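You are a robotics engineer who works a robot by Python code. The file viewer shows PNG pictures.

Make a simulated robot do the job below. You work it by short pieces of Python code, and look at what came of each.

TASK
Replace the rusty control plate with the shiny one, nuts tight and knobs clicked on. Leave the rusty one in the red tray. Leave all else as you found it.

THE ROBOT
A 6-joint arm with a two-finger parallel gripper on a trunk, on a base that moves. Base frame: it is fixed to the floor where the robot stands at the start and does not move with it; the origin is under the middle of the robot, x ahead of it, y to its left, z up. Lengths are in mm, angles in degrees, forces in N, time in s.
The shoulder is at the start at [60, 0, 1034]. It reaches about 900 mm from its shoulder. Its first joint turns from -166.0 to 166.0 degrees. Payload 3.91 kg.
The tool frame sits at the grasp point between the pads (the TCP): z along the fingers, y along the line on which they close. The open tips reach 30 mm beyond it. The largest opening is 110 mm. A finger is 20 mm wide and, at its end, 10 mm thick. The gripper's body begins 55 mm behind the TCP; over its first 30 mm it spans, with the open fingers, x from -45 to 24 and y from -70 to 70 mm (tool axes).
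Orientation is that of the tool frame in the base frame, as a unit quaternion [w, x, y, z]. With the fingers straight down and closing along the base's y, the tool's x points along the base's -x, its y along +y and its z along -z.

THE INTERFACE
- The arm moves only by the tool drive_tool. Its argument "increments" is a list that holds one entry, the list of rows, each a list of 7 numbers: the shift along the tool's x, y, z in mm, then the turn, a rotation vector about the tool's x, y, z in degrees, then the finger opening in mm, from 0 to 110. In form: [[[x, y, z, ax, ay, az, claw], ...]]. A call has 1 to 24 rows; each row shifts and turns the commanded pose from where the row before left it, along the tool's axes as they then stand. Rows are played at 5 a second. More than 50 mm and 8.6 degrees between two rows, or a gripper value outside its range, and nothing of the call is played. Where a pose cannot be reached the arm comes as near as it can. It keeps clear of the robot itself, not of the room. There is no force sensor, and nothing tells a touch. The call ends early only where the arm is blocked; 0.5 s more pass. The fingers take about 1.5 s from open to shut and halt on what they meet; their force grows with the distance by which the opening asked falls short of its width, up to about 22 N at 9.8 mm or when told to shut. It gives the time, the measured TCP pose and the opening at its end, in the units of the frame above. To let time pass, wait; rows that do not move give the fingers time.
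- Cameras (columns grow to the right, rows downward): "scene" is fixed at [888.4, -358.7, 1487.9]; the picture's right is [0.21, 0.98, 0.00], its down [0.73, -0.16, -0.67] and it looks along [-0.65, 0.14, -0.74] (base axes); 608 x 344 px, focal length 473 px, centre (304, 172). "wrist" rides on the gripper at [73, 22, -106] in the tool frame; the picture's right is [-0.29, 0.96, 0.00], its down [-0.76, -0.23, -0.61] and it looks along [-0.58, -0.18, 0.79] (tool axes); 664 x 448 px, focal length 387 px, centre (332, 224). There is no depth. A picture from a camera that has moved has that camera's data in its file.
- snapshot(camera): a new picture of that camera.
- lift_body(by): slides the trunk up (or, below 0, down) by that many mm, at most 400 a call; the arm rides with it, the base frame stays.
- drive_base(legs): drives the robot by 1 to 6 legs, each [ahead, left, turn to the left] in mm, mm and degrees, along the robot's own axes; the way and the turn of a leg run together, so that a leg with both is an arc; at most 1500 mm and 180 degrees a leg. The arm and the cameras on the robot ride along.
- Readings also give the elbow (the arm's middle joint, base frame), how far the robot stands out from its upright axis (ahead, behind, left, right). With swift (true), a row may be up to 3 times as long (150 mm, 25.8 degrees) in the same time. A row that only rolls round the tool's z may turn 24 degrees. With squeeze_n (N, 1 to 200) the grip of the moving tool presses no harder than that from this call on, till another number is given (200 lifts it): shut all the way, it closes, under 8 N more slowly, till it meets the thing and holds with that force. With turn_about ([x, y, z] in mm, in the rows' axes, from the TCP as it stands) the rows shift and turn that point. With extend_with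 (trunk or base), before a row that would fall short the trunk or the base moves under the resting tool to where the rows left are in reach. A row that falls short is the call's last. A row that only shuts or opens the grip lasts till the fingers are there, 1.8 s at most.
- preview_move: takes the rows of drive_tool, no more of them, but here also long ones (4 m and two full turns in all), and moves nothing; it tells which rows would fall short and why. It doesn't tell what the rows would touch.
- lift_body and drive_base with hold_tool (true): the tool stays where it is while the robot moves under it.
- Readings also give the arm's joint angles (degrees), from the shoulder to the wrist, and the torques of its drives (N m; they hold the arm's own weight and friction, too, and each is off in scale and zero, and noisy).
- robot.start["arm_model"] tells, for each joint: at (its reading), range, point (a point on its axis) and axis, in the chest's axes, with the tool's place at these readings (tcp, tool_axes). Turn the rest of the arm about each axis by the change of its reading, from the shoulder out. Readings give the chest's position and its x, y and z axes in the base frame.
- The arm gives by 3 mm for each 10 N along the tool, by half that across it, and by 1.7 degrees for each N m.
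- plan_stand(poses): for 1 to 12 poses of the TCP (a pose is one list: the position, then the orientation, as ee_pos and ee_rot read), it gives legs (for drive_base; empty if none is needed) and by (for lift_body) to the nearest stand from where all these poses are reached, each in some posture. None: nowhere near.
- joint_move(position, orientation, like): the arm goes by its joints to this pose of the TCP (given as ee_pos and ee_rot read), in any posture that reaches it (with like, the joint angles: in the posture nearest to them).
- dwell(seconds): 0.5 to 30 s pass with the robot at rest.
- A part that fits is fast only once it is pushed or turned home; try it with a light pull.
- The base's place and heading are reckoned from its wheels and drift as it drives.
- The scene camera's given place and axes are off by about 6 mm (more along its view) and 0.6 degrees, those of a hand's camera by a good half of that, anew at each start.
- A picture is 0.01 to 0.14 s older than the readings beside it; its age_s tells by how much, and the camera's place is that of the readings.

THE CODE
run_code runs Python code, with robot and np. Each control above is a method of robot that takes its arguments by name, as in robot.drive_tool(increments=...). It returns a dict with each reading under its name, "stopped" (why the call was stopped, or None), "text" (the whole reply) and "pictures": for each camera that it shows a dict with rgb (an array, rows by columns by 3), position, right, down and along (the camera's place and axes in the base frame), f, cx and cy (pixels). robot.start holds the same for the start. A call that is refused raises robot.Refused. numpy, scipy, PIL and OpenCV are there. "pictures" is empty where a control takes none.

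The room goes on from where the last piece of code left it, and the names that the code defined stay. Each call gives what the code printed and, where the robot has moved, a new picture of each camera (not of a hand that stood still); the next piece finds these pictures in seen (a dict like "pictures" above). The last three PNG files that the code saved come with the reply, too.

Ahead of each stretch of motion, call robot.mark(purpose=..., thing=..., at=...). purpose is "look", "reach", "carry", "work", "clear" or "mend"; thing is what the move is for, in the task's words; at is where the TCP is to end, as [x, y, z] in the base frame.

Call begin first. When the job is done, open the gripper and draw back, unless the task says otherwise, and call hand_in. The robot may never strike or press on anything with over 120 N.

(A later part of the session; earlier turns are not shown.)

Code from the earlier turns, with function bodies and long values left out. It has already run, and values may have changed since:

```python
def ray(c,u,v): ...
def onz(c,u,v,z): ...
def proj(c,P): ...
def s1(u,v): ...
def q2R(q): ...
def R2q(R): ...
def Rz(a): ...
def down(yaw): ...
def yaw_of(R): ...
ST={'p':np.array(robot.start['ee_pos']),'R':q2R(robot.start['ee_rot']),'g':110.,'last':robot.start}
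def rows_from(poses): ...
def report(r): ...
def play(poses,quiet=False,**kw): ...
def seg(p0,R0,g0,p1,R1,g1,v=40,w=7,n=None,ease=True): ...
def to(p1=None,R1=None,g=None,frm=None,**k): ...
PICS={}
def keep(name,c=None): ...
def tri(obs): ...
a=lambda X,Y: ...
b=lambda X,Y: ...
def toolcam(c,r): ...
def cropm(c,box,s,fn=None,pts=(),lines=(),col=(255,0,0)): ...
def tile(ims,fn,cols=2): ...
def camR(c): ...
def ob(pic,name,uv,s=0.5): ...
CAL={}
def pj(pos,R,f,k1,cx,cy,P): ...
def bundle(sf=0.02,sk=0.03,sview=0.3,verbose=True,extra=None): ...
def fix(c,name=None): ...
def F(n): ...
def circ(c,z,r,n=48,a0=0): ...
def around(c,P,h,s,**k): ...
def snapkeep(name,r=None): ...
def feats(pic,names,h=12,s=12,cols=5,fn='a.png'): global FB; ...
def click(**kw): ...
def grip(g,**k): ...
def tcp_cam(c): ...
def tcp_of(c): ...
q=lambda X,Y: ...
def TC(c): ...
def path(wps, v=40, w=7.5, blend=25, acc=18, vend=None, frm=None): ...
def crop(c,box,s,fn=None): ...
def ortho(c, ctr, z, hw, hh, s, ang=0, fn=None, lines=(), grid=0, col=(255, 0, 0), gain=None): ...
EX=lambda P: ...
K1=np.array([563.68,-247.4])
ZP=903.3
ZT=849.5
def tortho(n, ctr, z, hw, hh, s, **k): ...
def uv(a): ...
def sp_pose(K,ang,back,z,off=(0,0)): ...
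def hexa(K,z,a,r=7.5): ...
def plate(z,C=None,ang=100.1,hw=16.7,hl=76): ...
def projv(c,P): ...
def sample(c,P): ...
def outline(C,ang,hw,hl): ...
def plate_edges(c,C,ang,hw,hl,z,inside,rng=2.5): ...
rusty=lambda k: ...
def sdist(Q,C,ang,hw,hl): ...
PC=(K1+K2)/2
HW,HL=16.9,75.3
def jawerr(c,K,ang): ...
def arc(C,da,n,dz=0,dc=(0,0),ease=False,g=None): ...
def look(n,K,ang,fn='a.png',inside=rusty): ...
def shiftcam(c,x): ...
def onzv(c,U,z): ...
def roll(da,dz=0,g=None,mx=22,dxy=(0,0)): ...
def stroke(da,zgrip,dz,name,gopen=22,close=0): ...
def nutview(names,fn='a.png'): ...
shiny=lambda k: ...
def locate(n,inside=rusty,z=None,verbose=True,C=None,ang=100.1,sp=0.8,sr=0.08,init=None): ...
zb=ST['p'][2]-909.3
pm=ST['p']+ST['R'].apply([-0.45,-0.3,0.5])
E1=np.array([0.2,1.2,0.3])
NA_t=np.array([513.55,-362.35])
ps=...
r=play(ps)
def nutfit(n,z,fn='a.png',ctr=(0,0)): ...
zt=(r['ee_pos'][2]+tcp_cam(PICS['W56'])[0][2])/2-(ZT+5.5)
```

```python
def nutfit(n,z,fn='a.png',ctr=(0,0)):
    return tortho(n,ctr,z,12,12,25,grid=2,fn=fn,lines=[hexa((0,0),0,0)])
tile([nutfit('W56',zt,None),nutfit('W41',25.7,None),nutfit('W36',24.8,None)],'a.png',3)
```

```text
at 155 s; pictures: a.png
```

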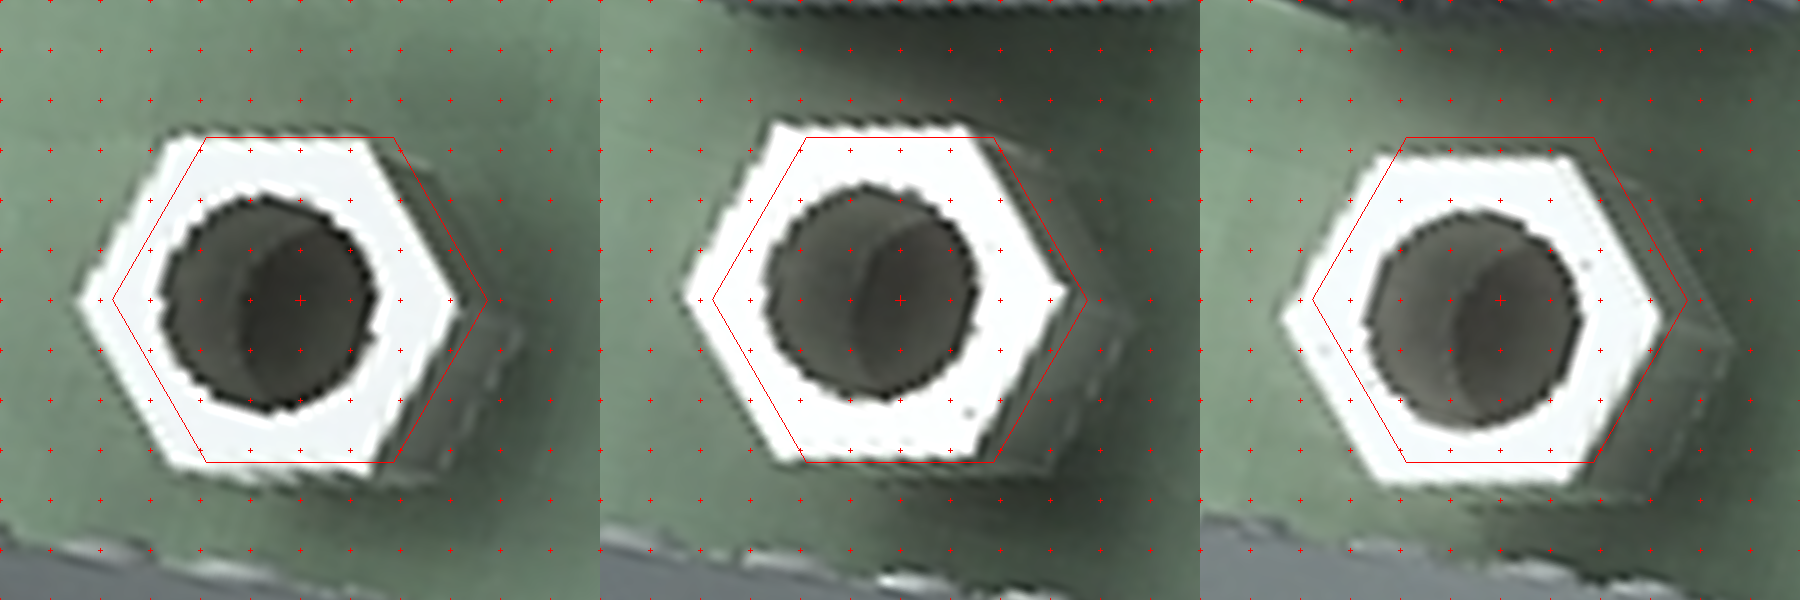

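```python
pm=ST['p']+ST['R'].apply([-0.55,0.15,0]);pm[2]=879.9
r=play(to(pm,None,22,v=9));snapkeep('W57')
r=grip(0);snapkeep('W58');assert 11.5<r['width']<13.2
robot.mark(purpose='carry',thing='first nut',at=[*K1,958])
tg=np.r_[K1,959.5]-np.array([0.2,1.2,0.3])
ps=path([([pm[0],pm[1],972],down(95),None),([tg[0],tg[1],972],down(145),None),(tg,down(148),None)],blend=[30,6],v=40,w=8.4,acc=14,vend=5)
print(len(ps));r=play(ps);snapkeep('W59')
c=locate('W59',shiny,sp=2,sr=0.4,init=[0,1,0])
nutview(['WN1_4b','W39','W58','W59'])
ortho(c,K1,ZP,45,25,14,100.1,fn='b.png',lines=[plate(0,PC,100.1,HW,HL),circ(K1,0,4.6),circ(CAL['P']['h1'],0,2.3)])
```

```text
t 156.4 pos [ 513.4 -363.1  880.6] err [ 0.01 -0.12  0.7 ] rerr [-0.07  0.09 -0.09] yaw 70.2 w 22.0 stop None
   q [32.4, 34.8, 0.0, 101.6, -0.1, 43.8, -102.8] tau [-0.89, -14.16, -0.28, -4.53, -0.1, 0.01, -0.02]
W57 cam tcp [ 512.92 -362.95  879.86] -cmd [-0.47  0.03 -0.04] rot [-0.05  0.13 -0.1 ]
t 157.2 pos [ 513.5 -363.1  881. ] err [ 0.11 -0.12  1.1 ] rerr [-0.07  0.09 -0.09] yaw 70.2 w 12.2 stop None
   q [32.4, 34.9, 0.0, 101.4, -0.1, 43.8, -102.7] tau [-0.46, -14.17, -0.51, -4.39, -0.04, -0.06, -0.06]
W58 cam tcp [ 513.66 -362.43  881.38] -cmd [0.27 0.55 1.48] rot [-0.08  0.07 -0.08]
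15
t 160.5 pos [ 564.3 -247.5  959.6] err [0.82 1.1  0.4 ] rerr [-0.05  0.25 -0.16] yaw 147.8 w 12.2 stop None
   q [14.0, 25.6, 0.0, 97.8, -0.1, 56.7, -162.0] tau [-0.91, -12.07, -0.41, -5.91, -0.03, -0.04, -0.05]
W59 cam tcp [ 563.75 -247.31  959.35] -cmd [0.27 1.29 0.15] rot [-0.08  0.19 -0.16]
W59 edges 137 shift [-0.47 -0.77 -0.23  0.02 -0.01 -0.18] res 0.30 tcp [ 563.29 -248.08  959.12] -cmd [-0.19  0.52 -0.08] yaw 147.66
at 161 s; pictures: scene, wrist, a.png, b.png
```

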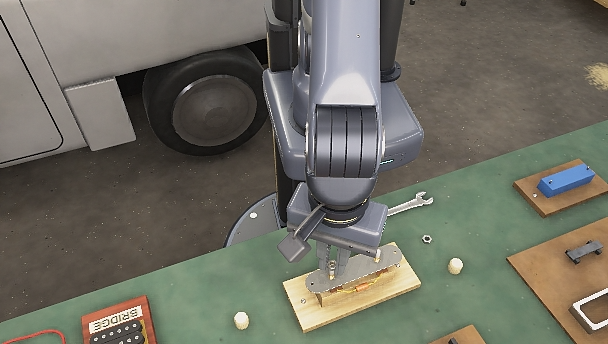

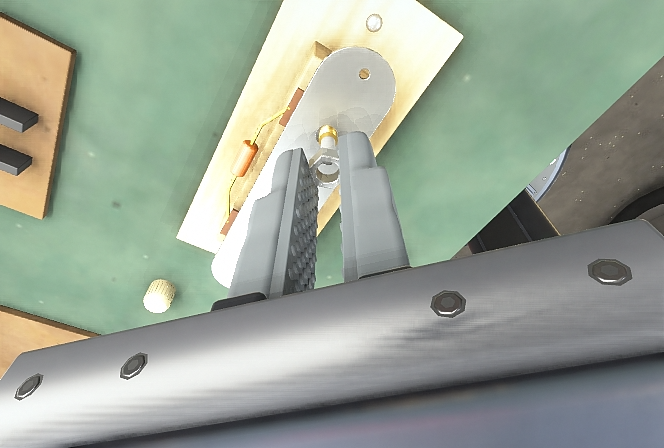

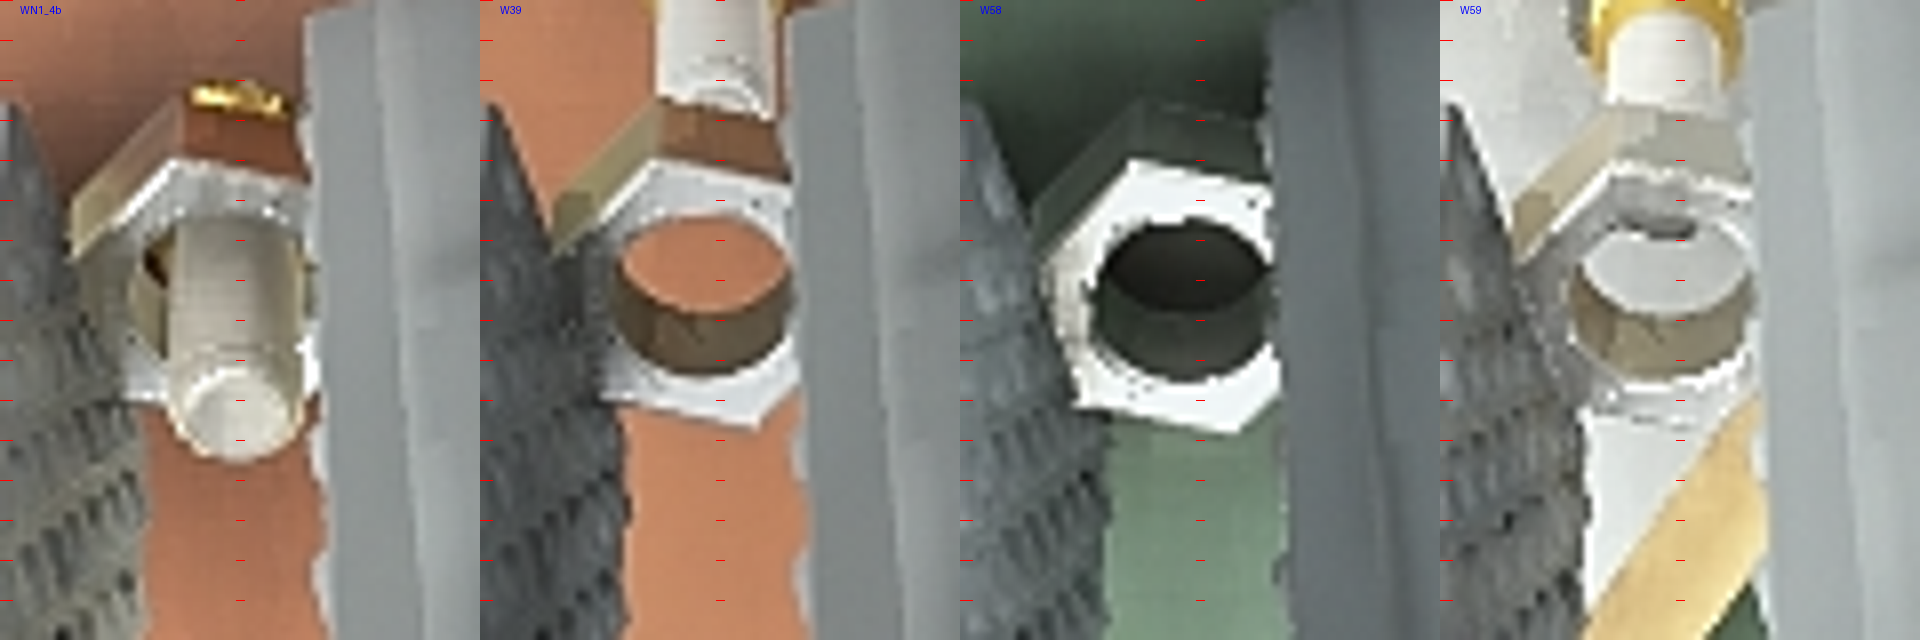

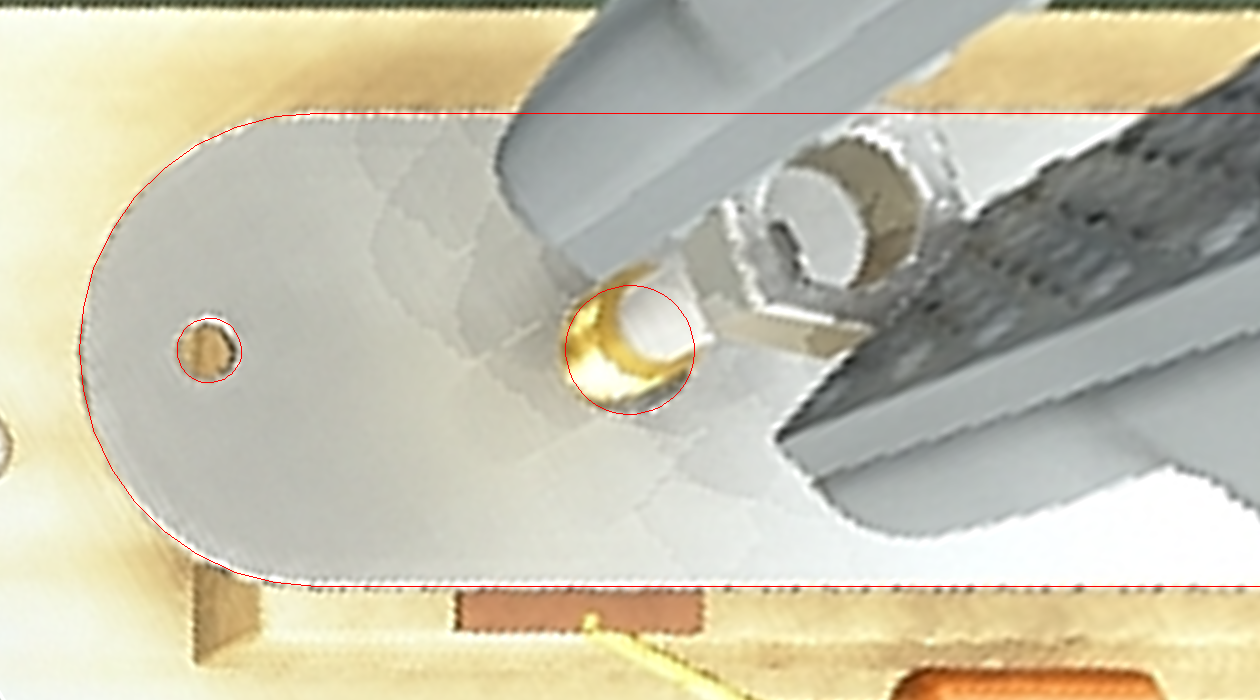

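```python
def shaftview(n,tz,ax=(0,0),box=(305,115,355,205),s=12,top=True):
    T=TC(PICS[n]);L=[circ(ax,tz-903.3,4),circ(ax,tz-909.3,4),circ(ax,tz-909.3,3)]+([circ(ax,tz-925.0,3)] if top else [])
    return cropm(T,box,s,lines=L,col=(255,0,0))
tile([shaftview('W39',967.4),shaftview('W59',959.2),shaftview('W34',965.8),shaftview('WN1_4b',940.0)],'a.png',4) if False else None
tile([shaftview('W39',967.4,s=9),shaftview('W59',959.2,s=9),shaftview('W34',965.8,s=9),shaftview('WN1_4b',940.0,s=9)],'a.png',4)
```

```text
at 161 s; pictures: a.png
```

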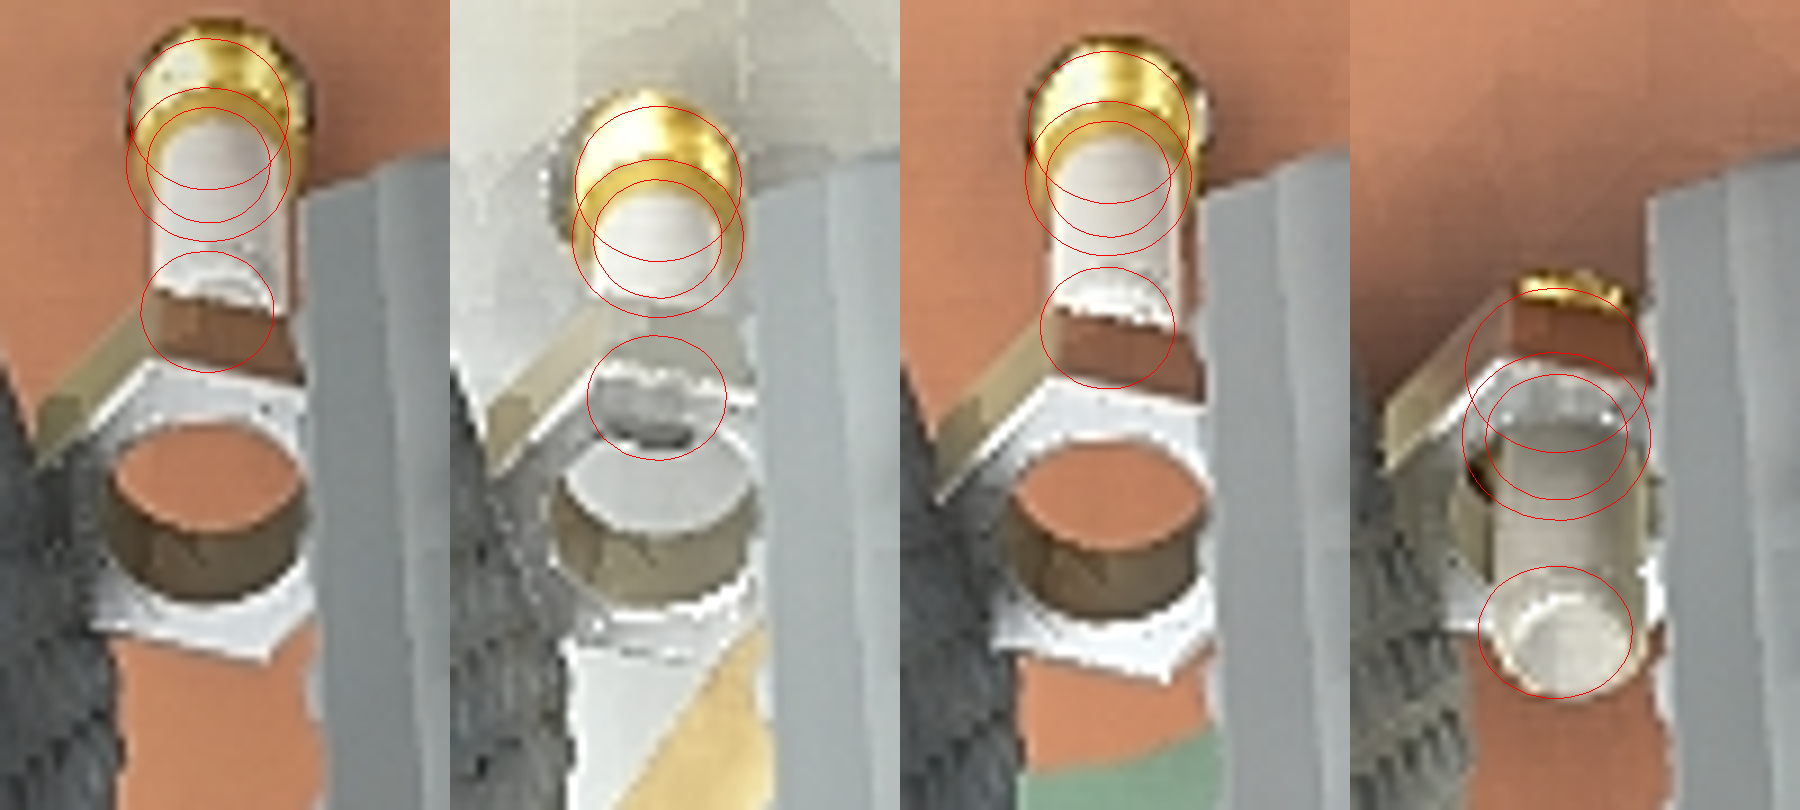

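```python
robot.mark(purpose='work',thing='first nut',at=[*K1,935])
r=play(to([ST['p'][0],ST['p'][1],936.2],v=5));snapkeep('W60')
nutview(['WN1_3b','WN1_4a','WN1_4b','W60'])
```

```text
t 162.1 pos [ 564.1 -249.7  939.4] err [ 0.62 -1.1   3.2 ] rerr [-0.08  0.14 -0.16] yaw 147.8 w 12.2 stop None
   q [14.1, 27.9, 0.0, 99.1, -0.1, 52.9, -162.0] tau [-0.46, -11.09, -0.54, -4.04, 0.14, 0.21, -0.07]
W60 cam tcp [ 563.67 -248.5   938.43] -cmd [0.19 0.1  2.23] rot [-0.08  0.09 -0.14]
at 162 s; pictures: scene, wrist, a.png
```

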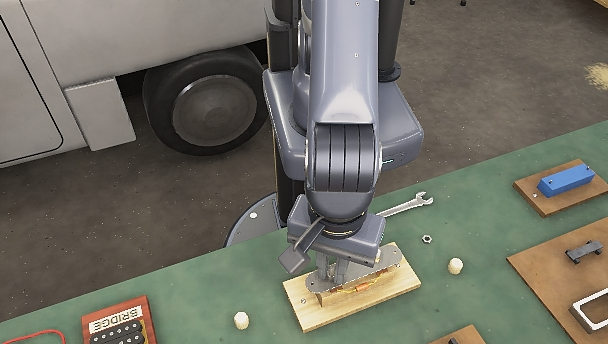

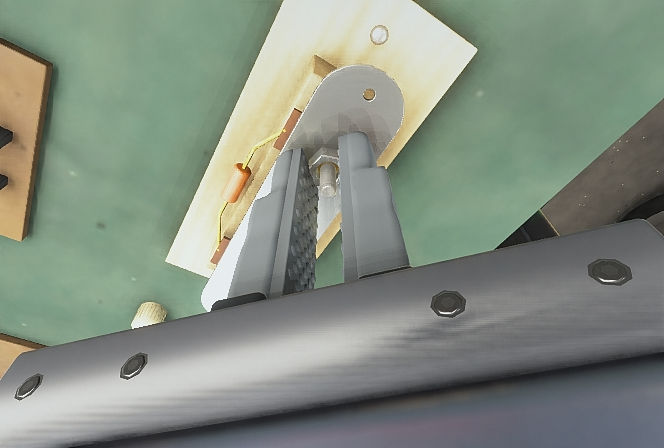

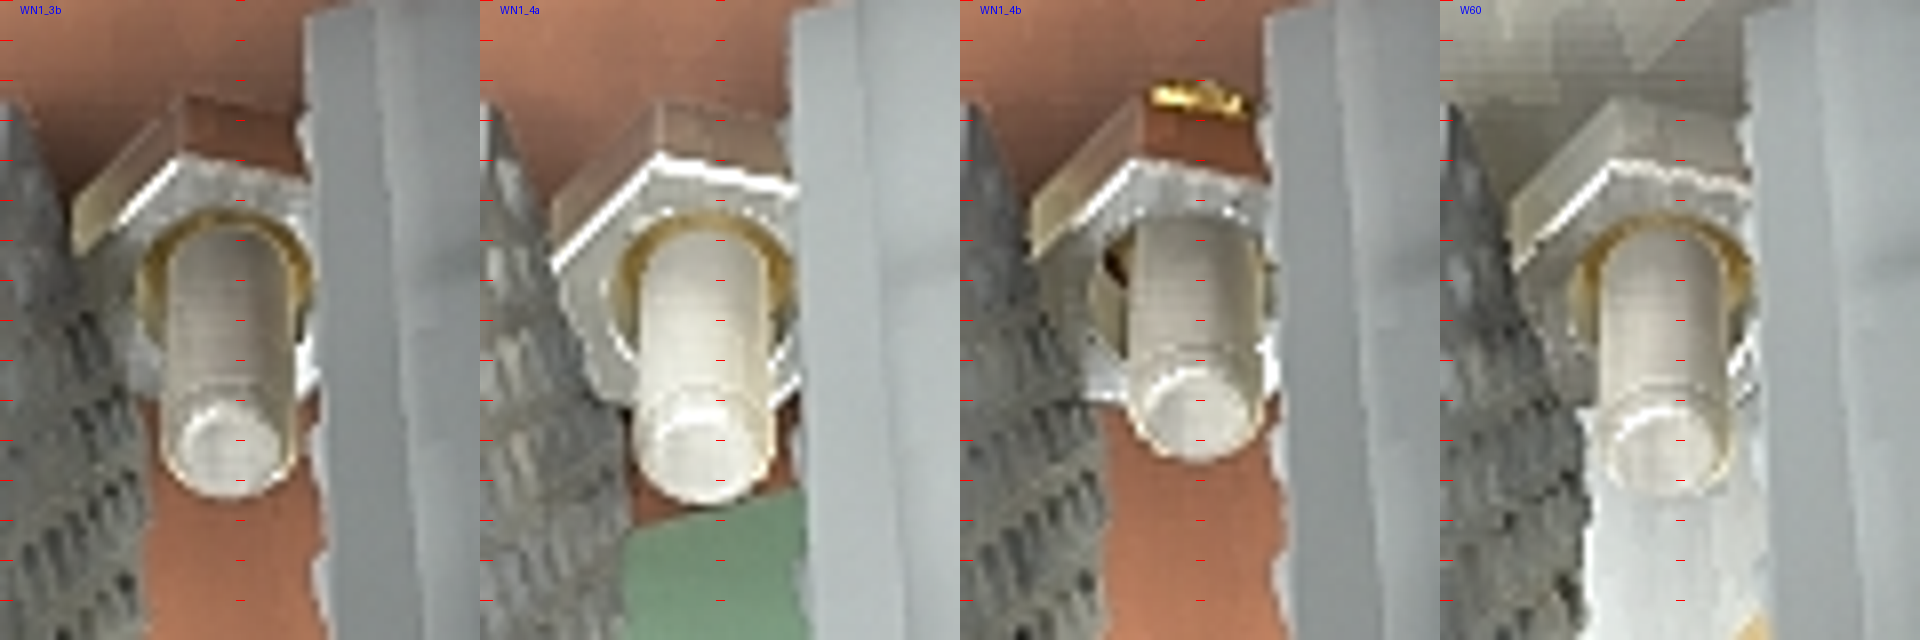

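```python
r=play(roll(-318,dz=-0.2,mx=23.5));snapkeep('WS1_1b');c=locate('WS1_1b',shiny,sp=2,sr=0.4)
nutview(['WN1_2a','WN1_3a','W60','WS1_1b'])
```

```text
t 165.5 pos [ 562.2 -249.3  936.9] err [-1.28 -0.7   0.9 ] rerr [ 0.11  0.01 -0.24] yaw -170.2 w 12.2 stop None
   q [14.3, 28.0, 0.0, 99.2, 0.3, 52.7, 155.5] tau [0.82, -11.88, -0.52, -4.67, -0.35, 0.32, 0.03]
WS1_1b cam tcp [ 562.7  -248.84  936.45] -cmd [-0.78 -0.24  0.45] rot [ 0.15 -0.01 -0.2 ]
WS1_1b edges 156 shift [ 0.94  0.41 -0.05  0.01 -0.03  0.05] res 0.25 tcp [ 563.64 -248.42  936.4 ] -cmd [0.16 0.18 0.4 ] yaw -170.16
at 166 s; pictures: scene, wrist, a.png
```

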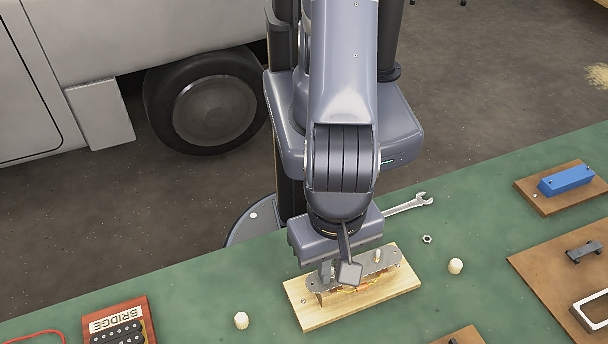

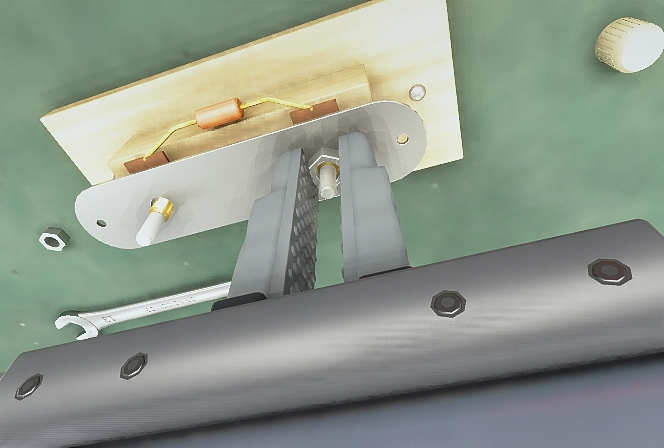

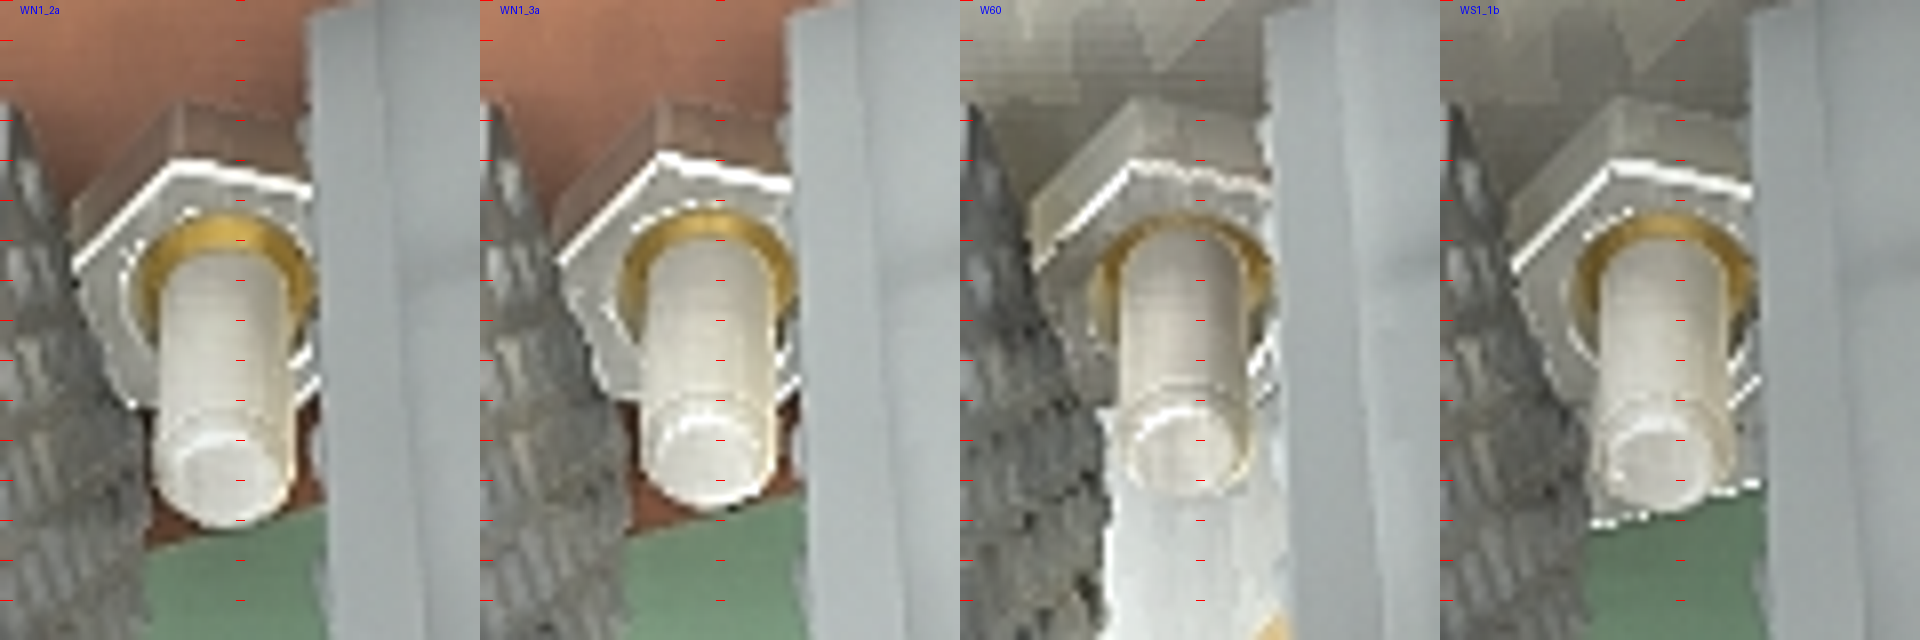

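```python
def stroke(da,zgrip,dz,name,gopen=22,back=None,dxy=(0,0),inside=shiny):
    p0,R0=ST['p'].copy(),ST['R']
    ps=[(p0,R0,gopen)]+roll(-da if back is None else back,dz=zgrip-p0[2],g=gopen,mx=23.5,dxy=dxy)
    ps.append((ps[-1][0],ps[-1][1],0))
    r=play(ps,quiet=True);snapkeep(name+'a')
    if r['stopped']: return r
    print('grip w',r['width'],'tau',r['joint torques'])
    assert 11.5<r['width']<13.3
    r=play(roll(da,dz=dz,mx=23.5));snapkeep(name+'b');locate(name+'b',inside,sp=2,sr=0.4)
    return r
r=stroke(-300,936.0,-0.9,'WS1_2',dxy=(0,0.5))
nutview(['WN1_2a','WS1_1b','WS1_2a','WS1_2b'])
```

```text
WS1_2a cam tcp [ 563.1  -248.4   936.37] -cmd [-0.38 -0.3   0.37] rot [0.1  0.1  0.14]
grip w 12.2 tau [-0.84, -12.23, -0.62, -4.96, -0.01, -0.01, -0.03]
t 173.5 pos [ 564.1 -247.2  935.5] err [0.62 0.9  0.4 ] rerr [ 0.08  0.35 -0.02] yaw -170.0 w 12.2 stop None
   q [14.1, 28.3, 0.0, 99.1, -0.1, 52.8, 155.8] tau [-1.14, -11.84, -0.28, -4.57, 0.2, -0.35, -0.01]
WS1_2b cam tcp [ 563.82 -247.49  935.49] -cmd [0.34 0.61 0.39] rot [ 0.05  0.28 -0.02]
WS1_2b edges 171 shift [-0.   -0.95 -0.13 -0.   -0.03  0.07] res 0.31 tcp [ 563.81 -248.43  935.36] -cmd [ 0.33 -0.33  0.26] yaw -169.95
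at 174 s; pictures: scene, wrist, a.png
```

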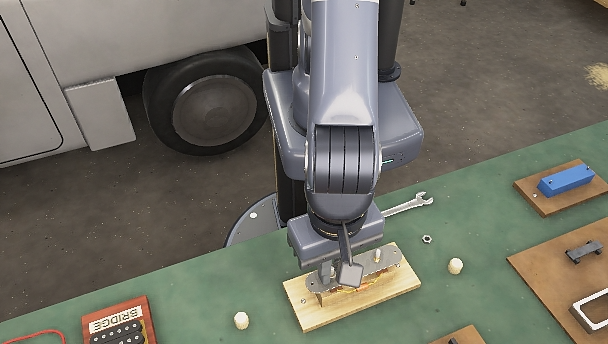

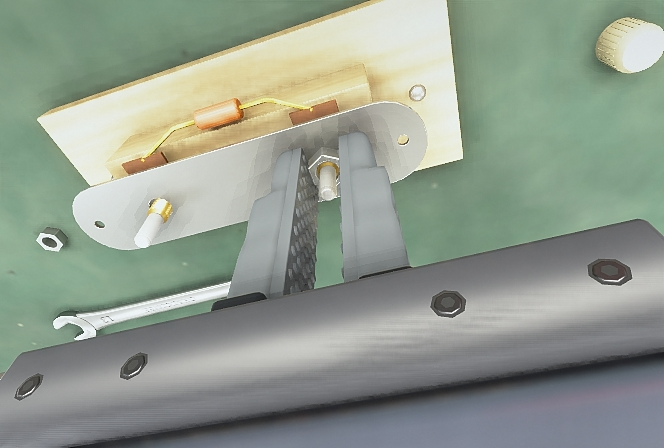

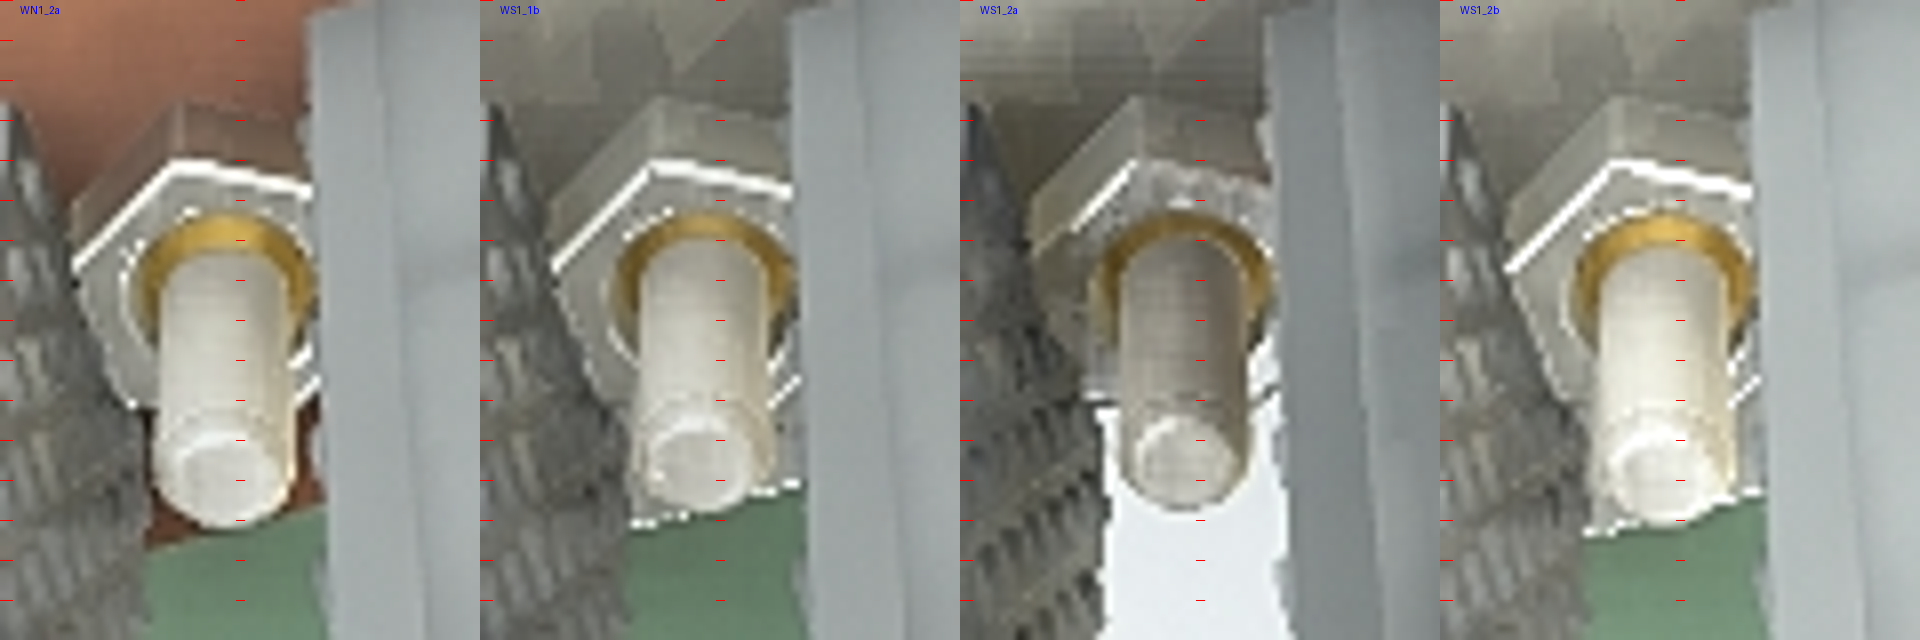

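```python
r=stroke(-300,935.4,-0.8,'WS1_3',dxy=(0,-0.2))
nutview(['WN1_1a','WS1_2b','WS1_3a','WS1_3b'])
```

```text
WS1_3a cam tcp [ 564.27 -247.7   935.37] -cmd [ 0.79  0.6  -0.03] rot [0.05 0.11 0.06]
grip w 12.2 tau [-1.09, -12.35, -0.7, -5.91, 0.2, -0.35, -0.06]
t 181.1 pos [ 564.8 -247.5  934.4] err [ 1.32  0.8  -0.2 ] rerr [-0.01  0.11 -0.02] yaw -170.0 w 12.2 stop None
   q [14.2, 28.3, 0.0, 99.3, 0.1, 52.3, 155.6] tau [0.37, -12.68, -0.51, -4.27, -0.23, 0.02, 0.0]
WS1_3b cam tcp [ 564.58 -246.85  933.89] -cmd [ 1.1   1.45 -0.71] rot [0.04 0.04 0.05]
WS1_3b edges 167 shift [ 0.35 -0.03 -0.18  0.02 -0.02  1.45] res 0.32 tcp [ 564.93 -246.88  933.71] -cmd [ 1.45  1.42 -0.89] yaw -168.51
at 181 s; pictures: scene, wrist, a.png
```

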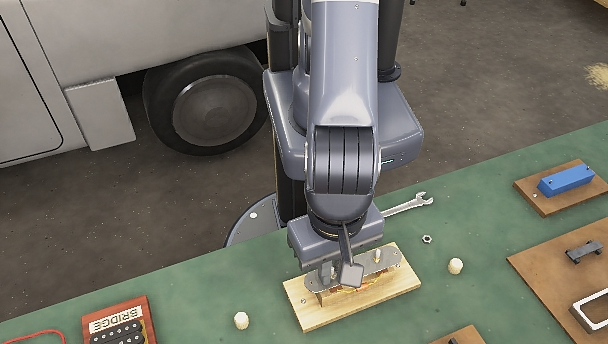

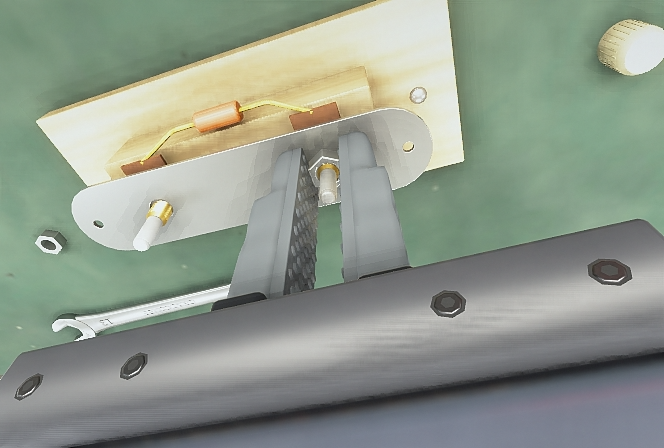

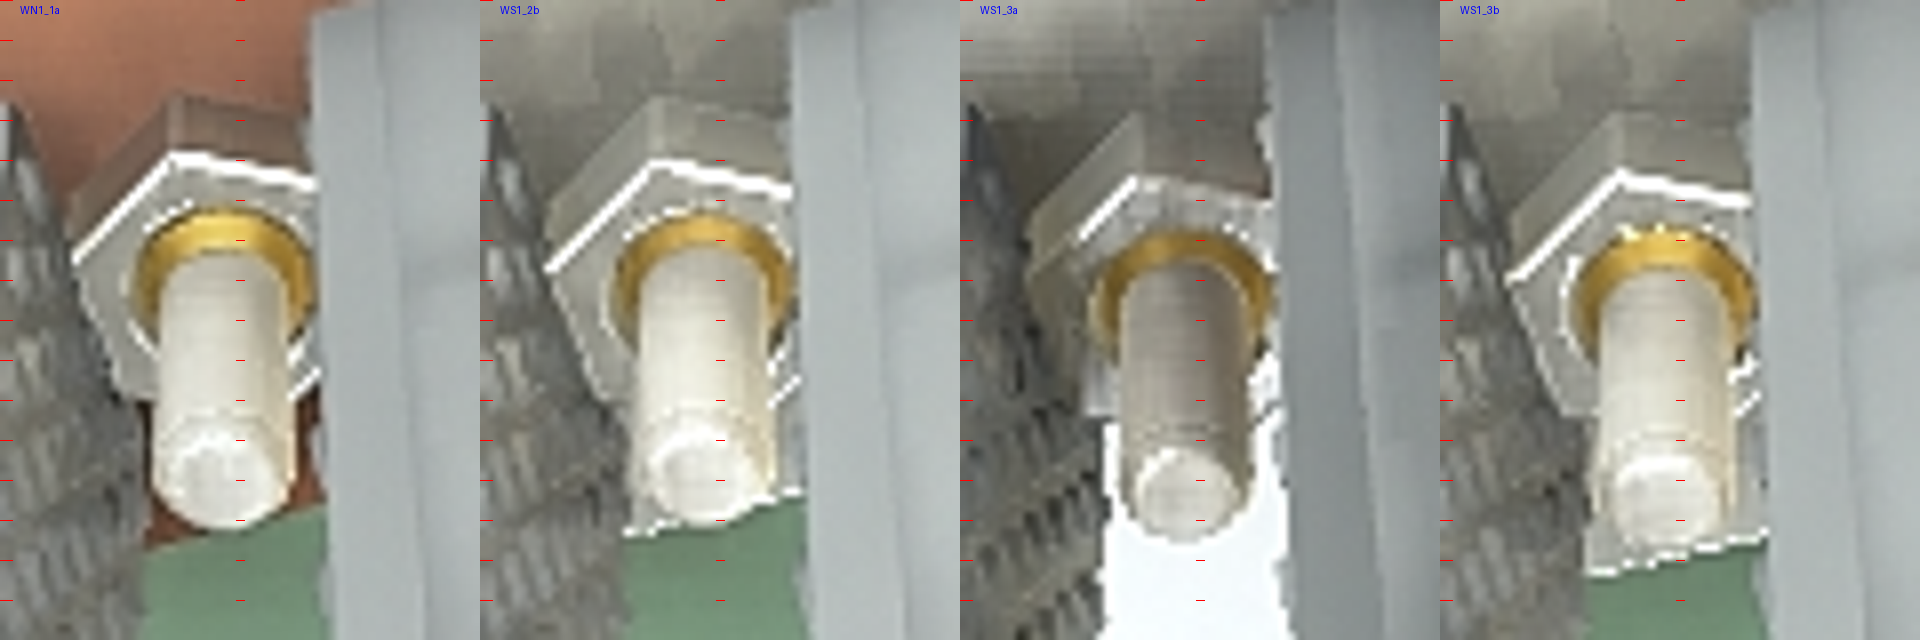

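```python
def regrip(back,z,name,gopen=22):
    p0,R0=ST['p'].copy(),ST['R']
    ps=[(p0,R0,gopen)]+roll(back,dz=z-p0[2],g=gopen,mx=23.5)
    ps.append((ps[-1][0],ps[-1][1],0))
    r=play(ps);snapkeep(name);return r
def feel(steps,name,lim=0.13):
    tot=0
    for i,da in enumerate(steps):
        r=play(roll(da,dz=da/360,mx=20),quiet=True);tot+=da
        lag=(q2R(r['ee_rot'])*ST['R'].inv()).as_rotvec(degrees=True)[2]
        print(tot,'tau7',r['joint torques'][6],'w',r['width'],'lag %.2f'%lag,'z',r['ee_pos'][2],'tau',r['joint torques'][:6])
        if abs(r['joint torques'][6]+0.03)>lim or r['width']>12.7: break
    snapkeep(name);return tot
r=regrip(240,935.9,'WS1_4a')
tot=feel([-60,-40,-30,-30,-30,-30],'WS1_4b')
nutview(['WN1_1a','WS1_3b','WS1_4a','WS1_4b'])
```

```text
t 184.8 pos [ 564.3 -247.9  934.9] err [ 0.82  0.4  -1.  ] rerr [0.06 0.32 0.05] yaw 70.0 w 12.3 stop None
   q [14.2, 28.4, 0.0, 99.0, -0.1, 52.9, -84.4] tau [-0.28, -13.36, -0.79, -5.71, -0.02, -0.29, -0.1]
WS1_4a cam tcp [ 563.99 -247.89  934.77] -cmd [ 0.51  0.41 -1.13] rot [0.11 0.3  0.09]
-60 tau7 -0.08 w 12.2 lag -0.13 z 934.7 tau [-1.27, -12.7, -0.5, -6.19, 0.24, -0.39]
-100 tau7 -0.02 w 12.2 lag 0.09 z 934.6 tau [0.47, -12.62, -0.59, -5.67, -0.23, -0.41]
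-130 tau7 -0.01 w 12.2 lag -0.26 z 934.5 tau [0.0, -12.26, -0.53, -6.27, -0.41, -0.33]
-160 tau7 -0.04 w 12.2 lag 0.00 z 933.3 tau [-0.08, -12.82, -0.64, -5.7, -0.5, -0.75]
-190 tau7 0.23 w 12.5 lag 0.26 z 933.4 tau [0.36, -13.09, -0.65, -5.82, -0.15, -0.52]
WS1_4b cam tcp [ 564.14 -248.18  934.  ] -cmd [ 0.66  0.12 -1.37] rot [ 0.16 -0.12  0.27]
at 190 s; pictures: scene, wrist, a.png
```

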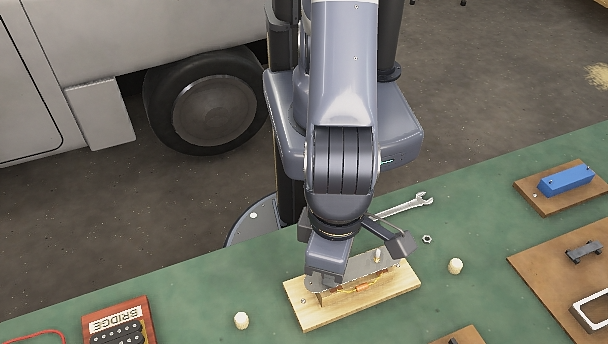

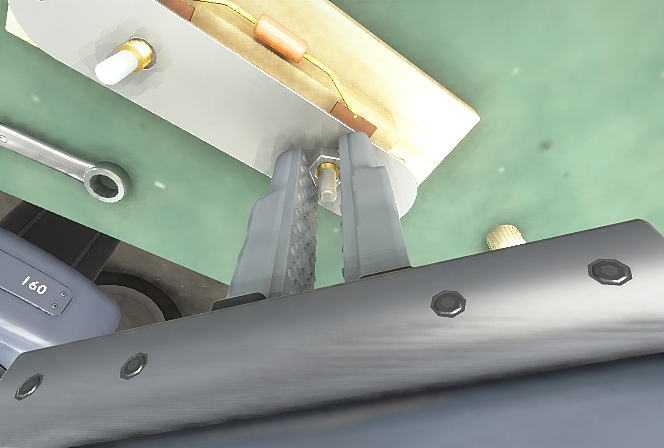

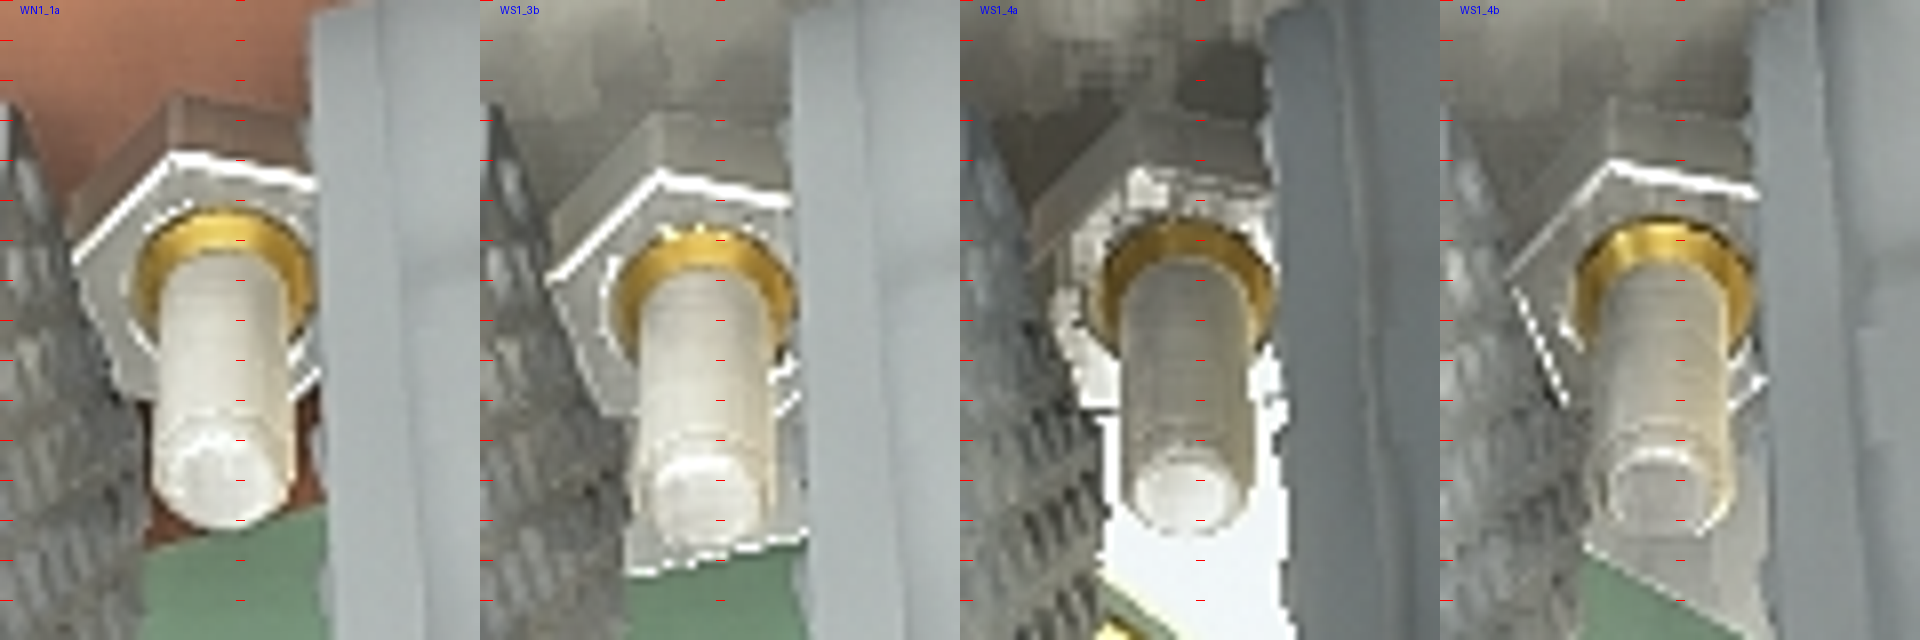

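```python
tot=feel([-10],'WS1_4c')
def nutang(n,tz):
    return tortho(n,(0,0),tz,11,11,28,grid=0,lines=[hexa((0,0),0,0)])
tile([nutang('WS1_4a',24.8),nutang('WS1_4b',24.6),nutang('WS1_4c',24.6)],'a.png',3)
```

```text
-10 tau7 0.22 w 13.2 lag 0.16 z 933.4 tau [-0.32, -12.61, -0.35, -5.76, 0.2, -0.49]
WS1_4c cam tcp [ 563.39 -248.32  933.57] -cmd [-0.09 -0.02 -1.78] rot [-0.19  0.22  0.18]
at 190 s; pictures: scene, wrist, a.png
```

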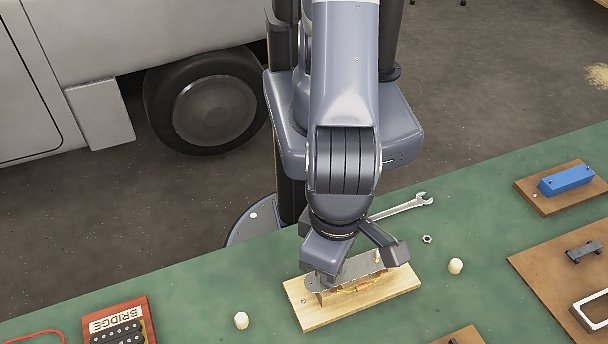

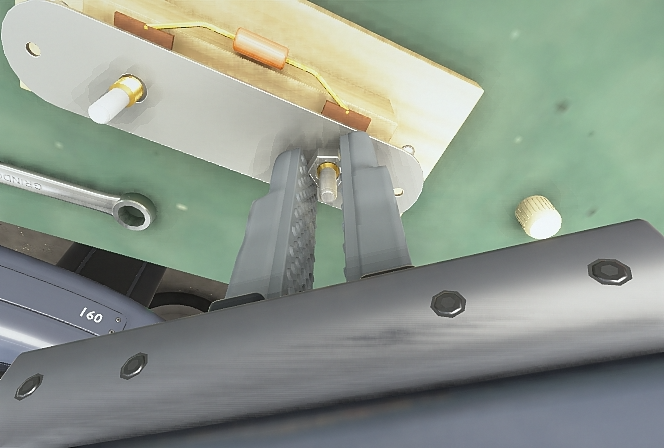

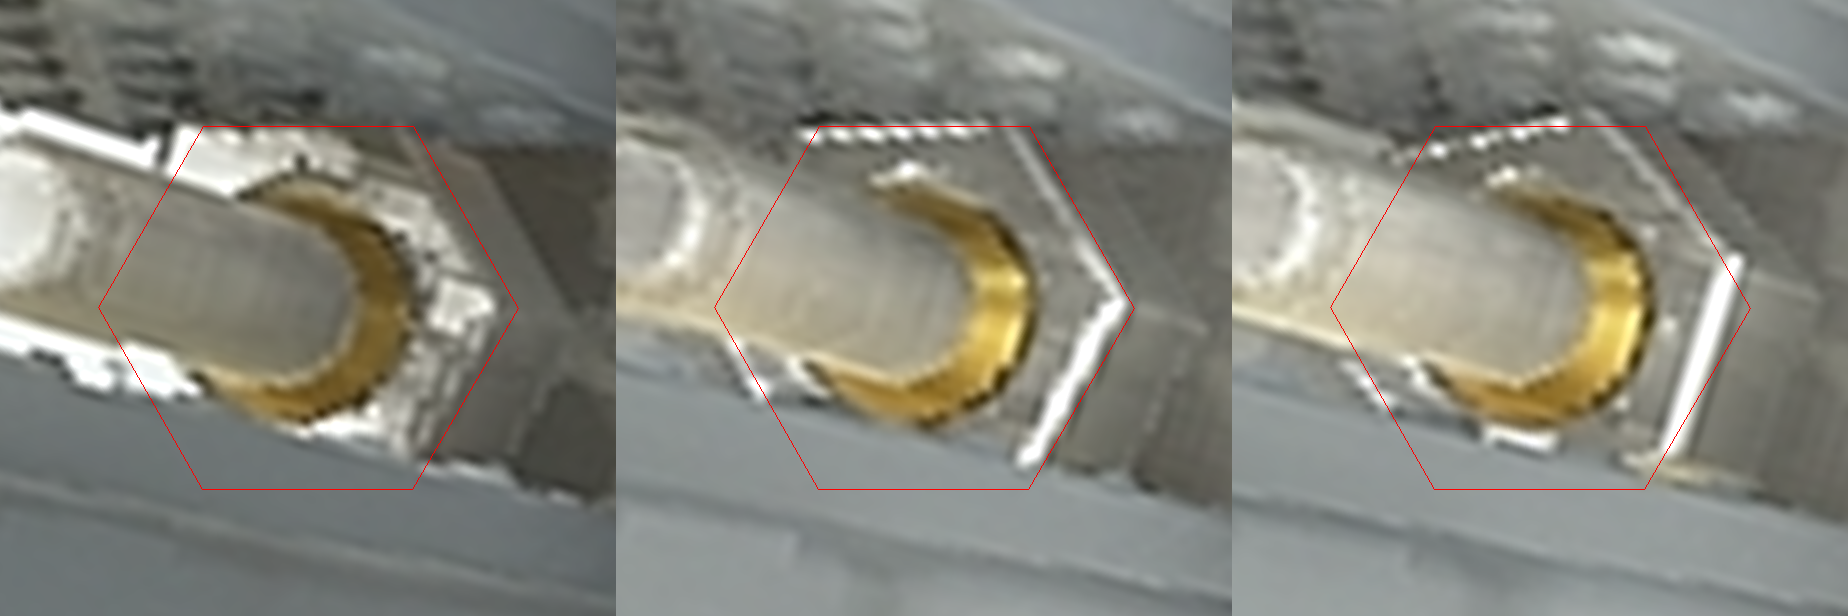

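```python
robot.mark(purpose='clear',thing='first nut',at=[*K1,970])
r=play([(ST['p'],ST['R'],24)],quiet=True);snapkeep('W61')
NB_t=np.array([503.9,-70.5]);E1=np.array([0.3,1.0,-0.5])
robot.mark(purpose='reach',thing='second nut',at=[*NB_t,880])
ps=path([([ST['p'][0],ST['p'][1],978],down(-112),24),([*(NB_t-E1[:2]),972],down(-15),24),([*(NB_t-E1[:2]),897],down(10.2),24)],blend=[12,25],v=45,w=8.5,acc=20,vend=10)
print(len(ps));r=play(ps);snapkeep('W62')
zt=(r['ee_pos'][2]+tcp_cam(PICS['W62'])[0][2])/2-(ZT+5.5);print(zt)
tile([nutfit('W62',zt,None),tortho('W61',(0,0),24.6,12,12,25,lines=[circ((0,0),0,7.5,6,-13)])],'a.png',3)
```

```text
W61 cam tcp [ 564.2  -248.56  933.53] -cmd [ 0.72 -0.26 -1.81] rot [-0.16  0.24  0.11]
20
t 195.3 pos [504.9 -72.  896.6] err [ 1.3 -0.5 -0.4] rerr [-0.13  0.22 -0.22] yaw 10.0 w 24.3 stop None
   q [-13.9, 26.2, 0.0, 112.6, 0.0, 41.4, 3.8] tau [-1.03, -10.49, -0.46, -4.34, -0.02, 0.02, -0.01]
W62 cam tcp [505.04 -72.16 895.95] -cmd [ 1.44 -0.66 -1.05] rot [-0.12  0.19 -0.23]
40.953398591509085
at 195 s; pictures: scene, wrist, a.png
```

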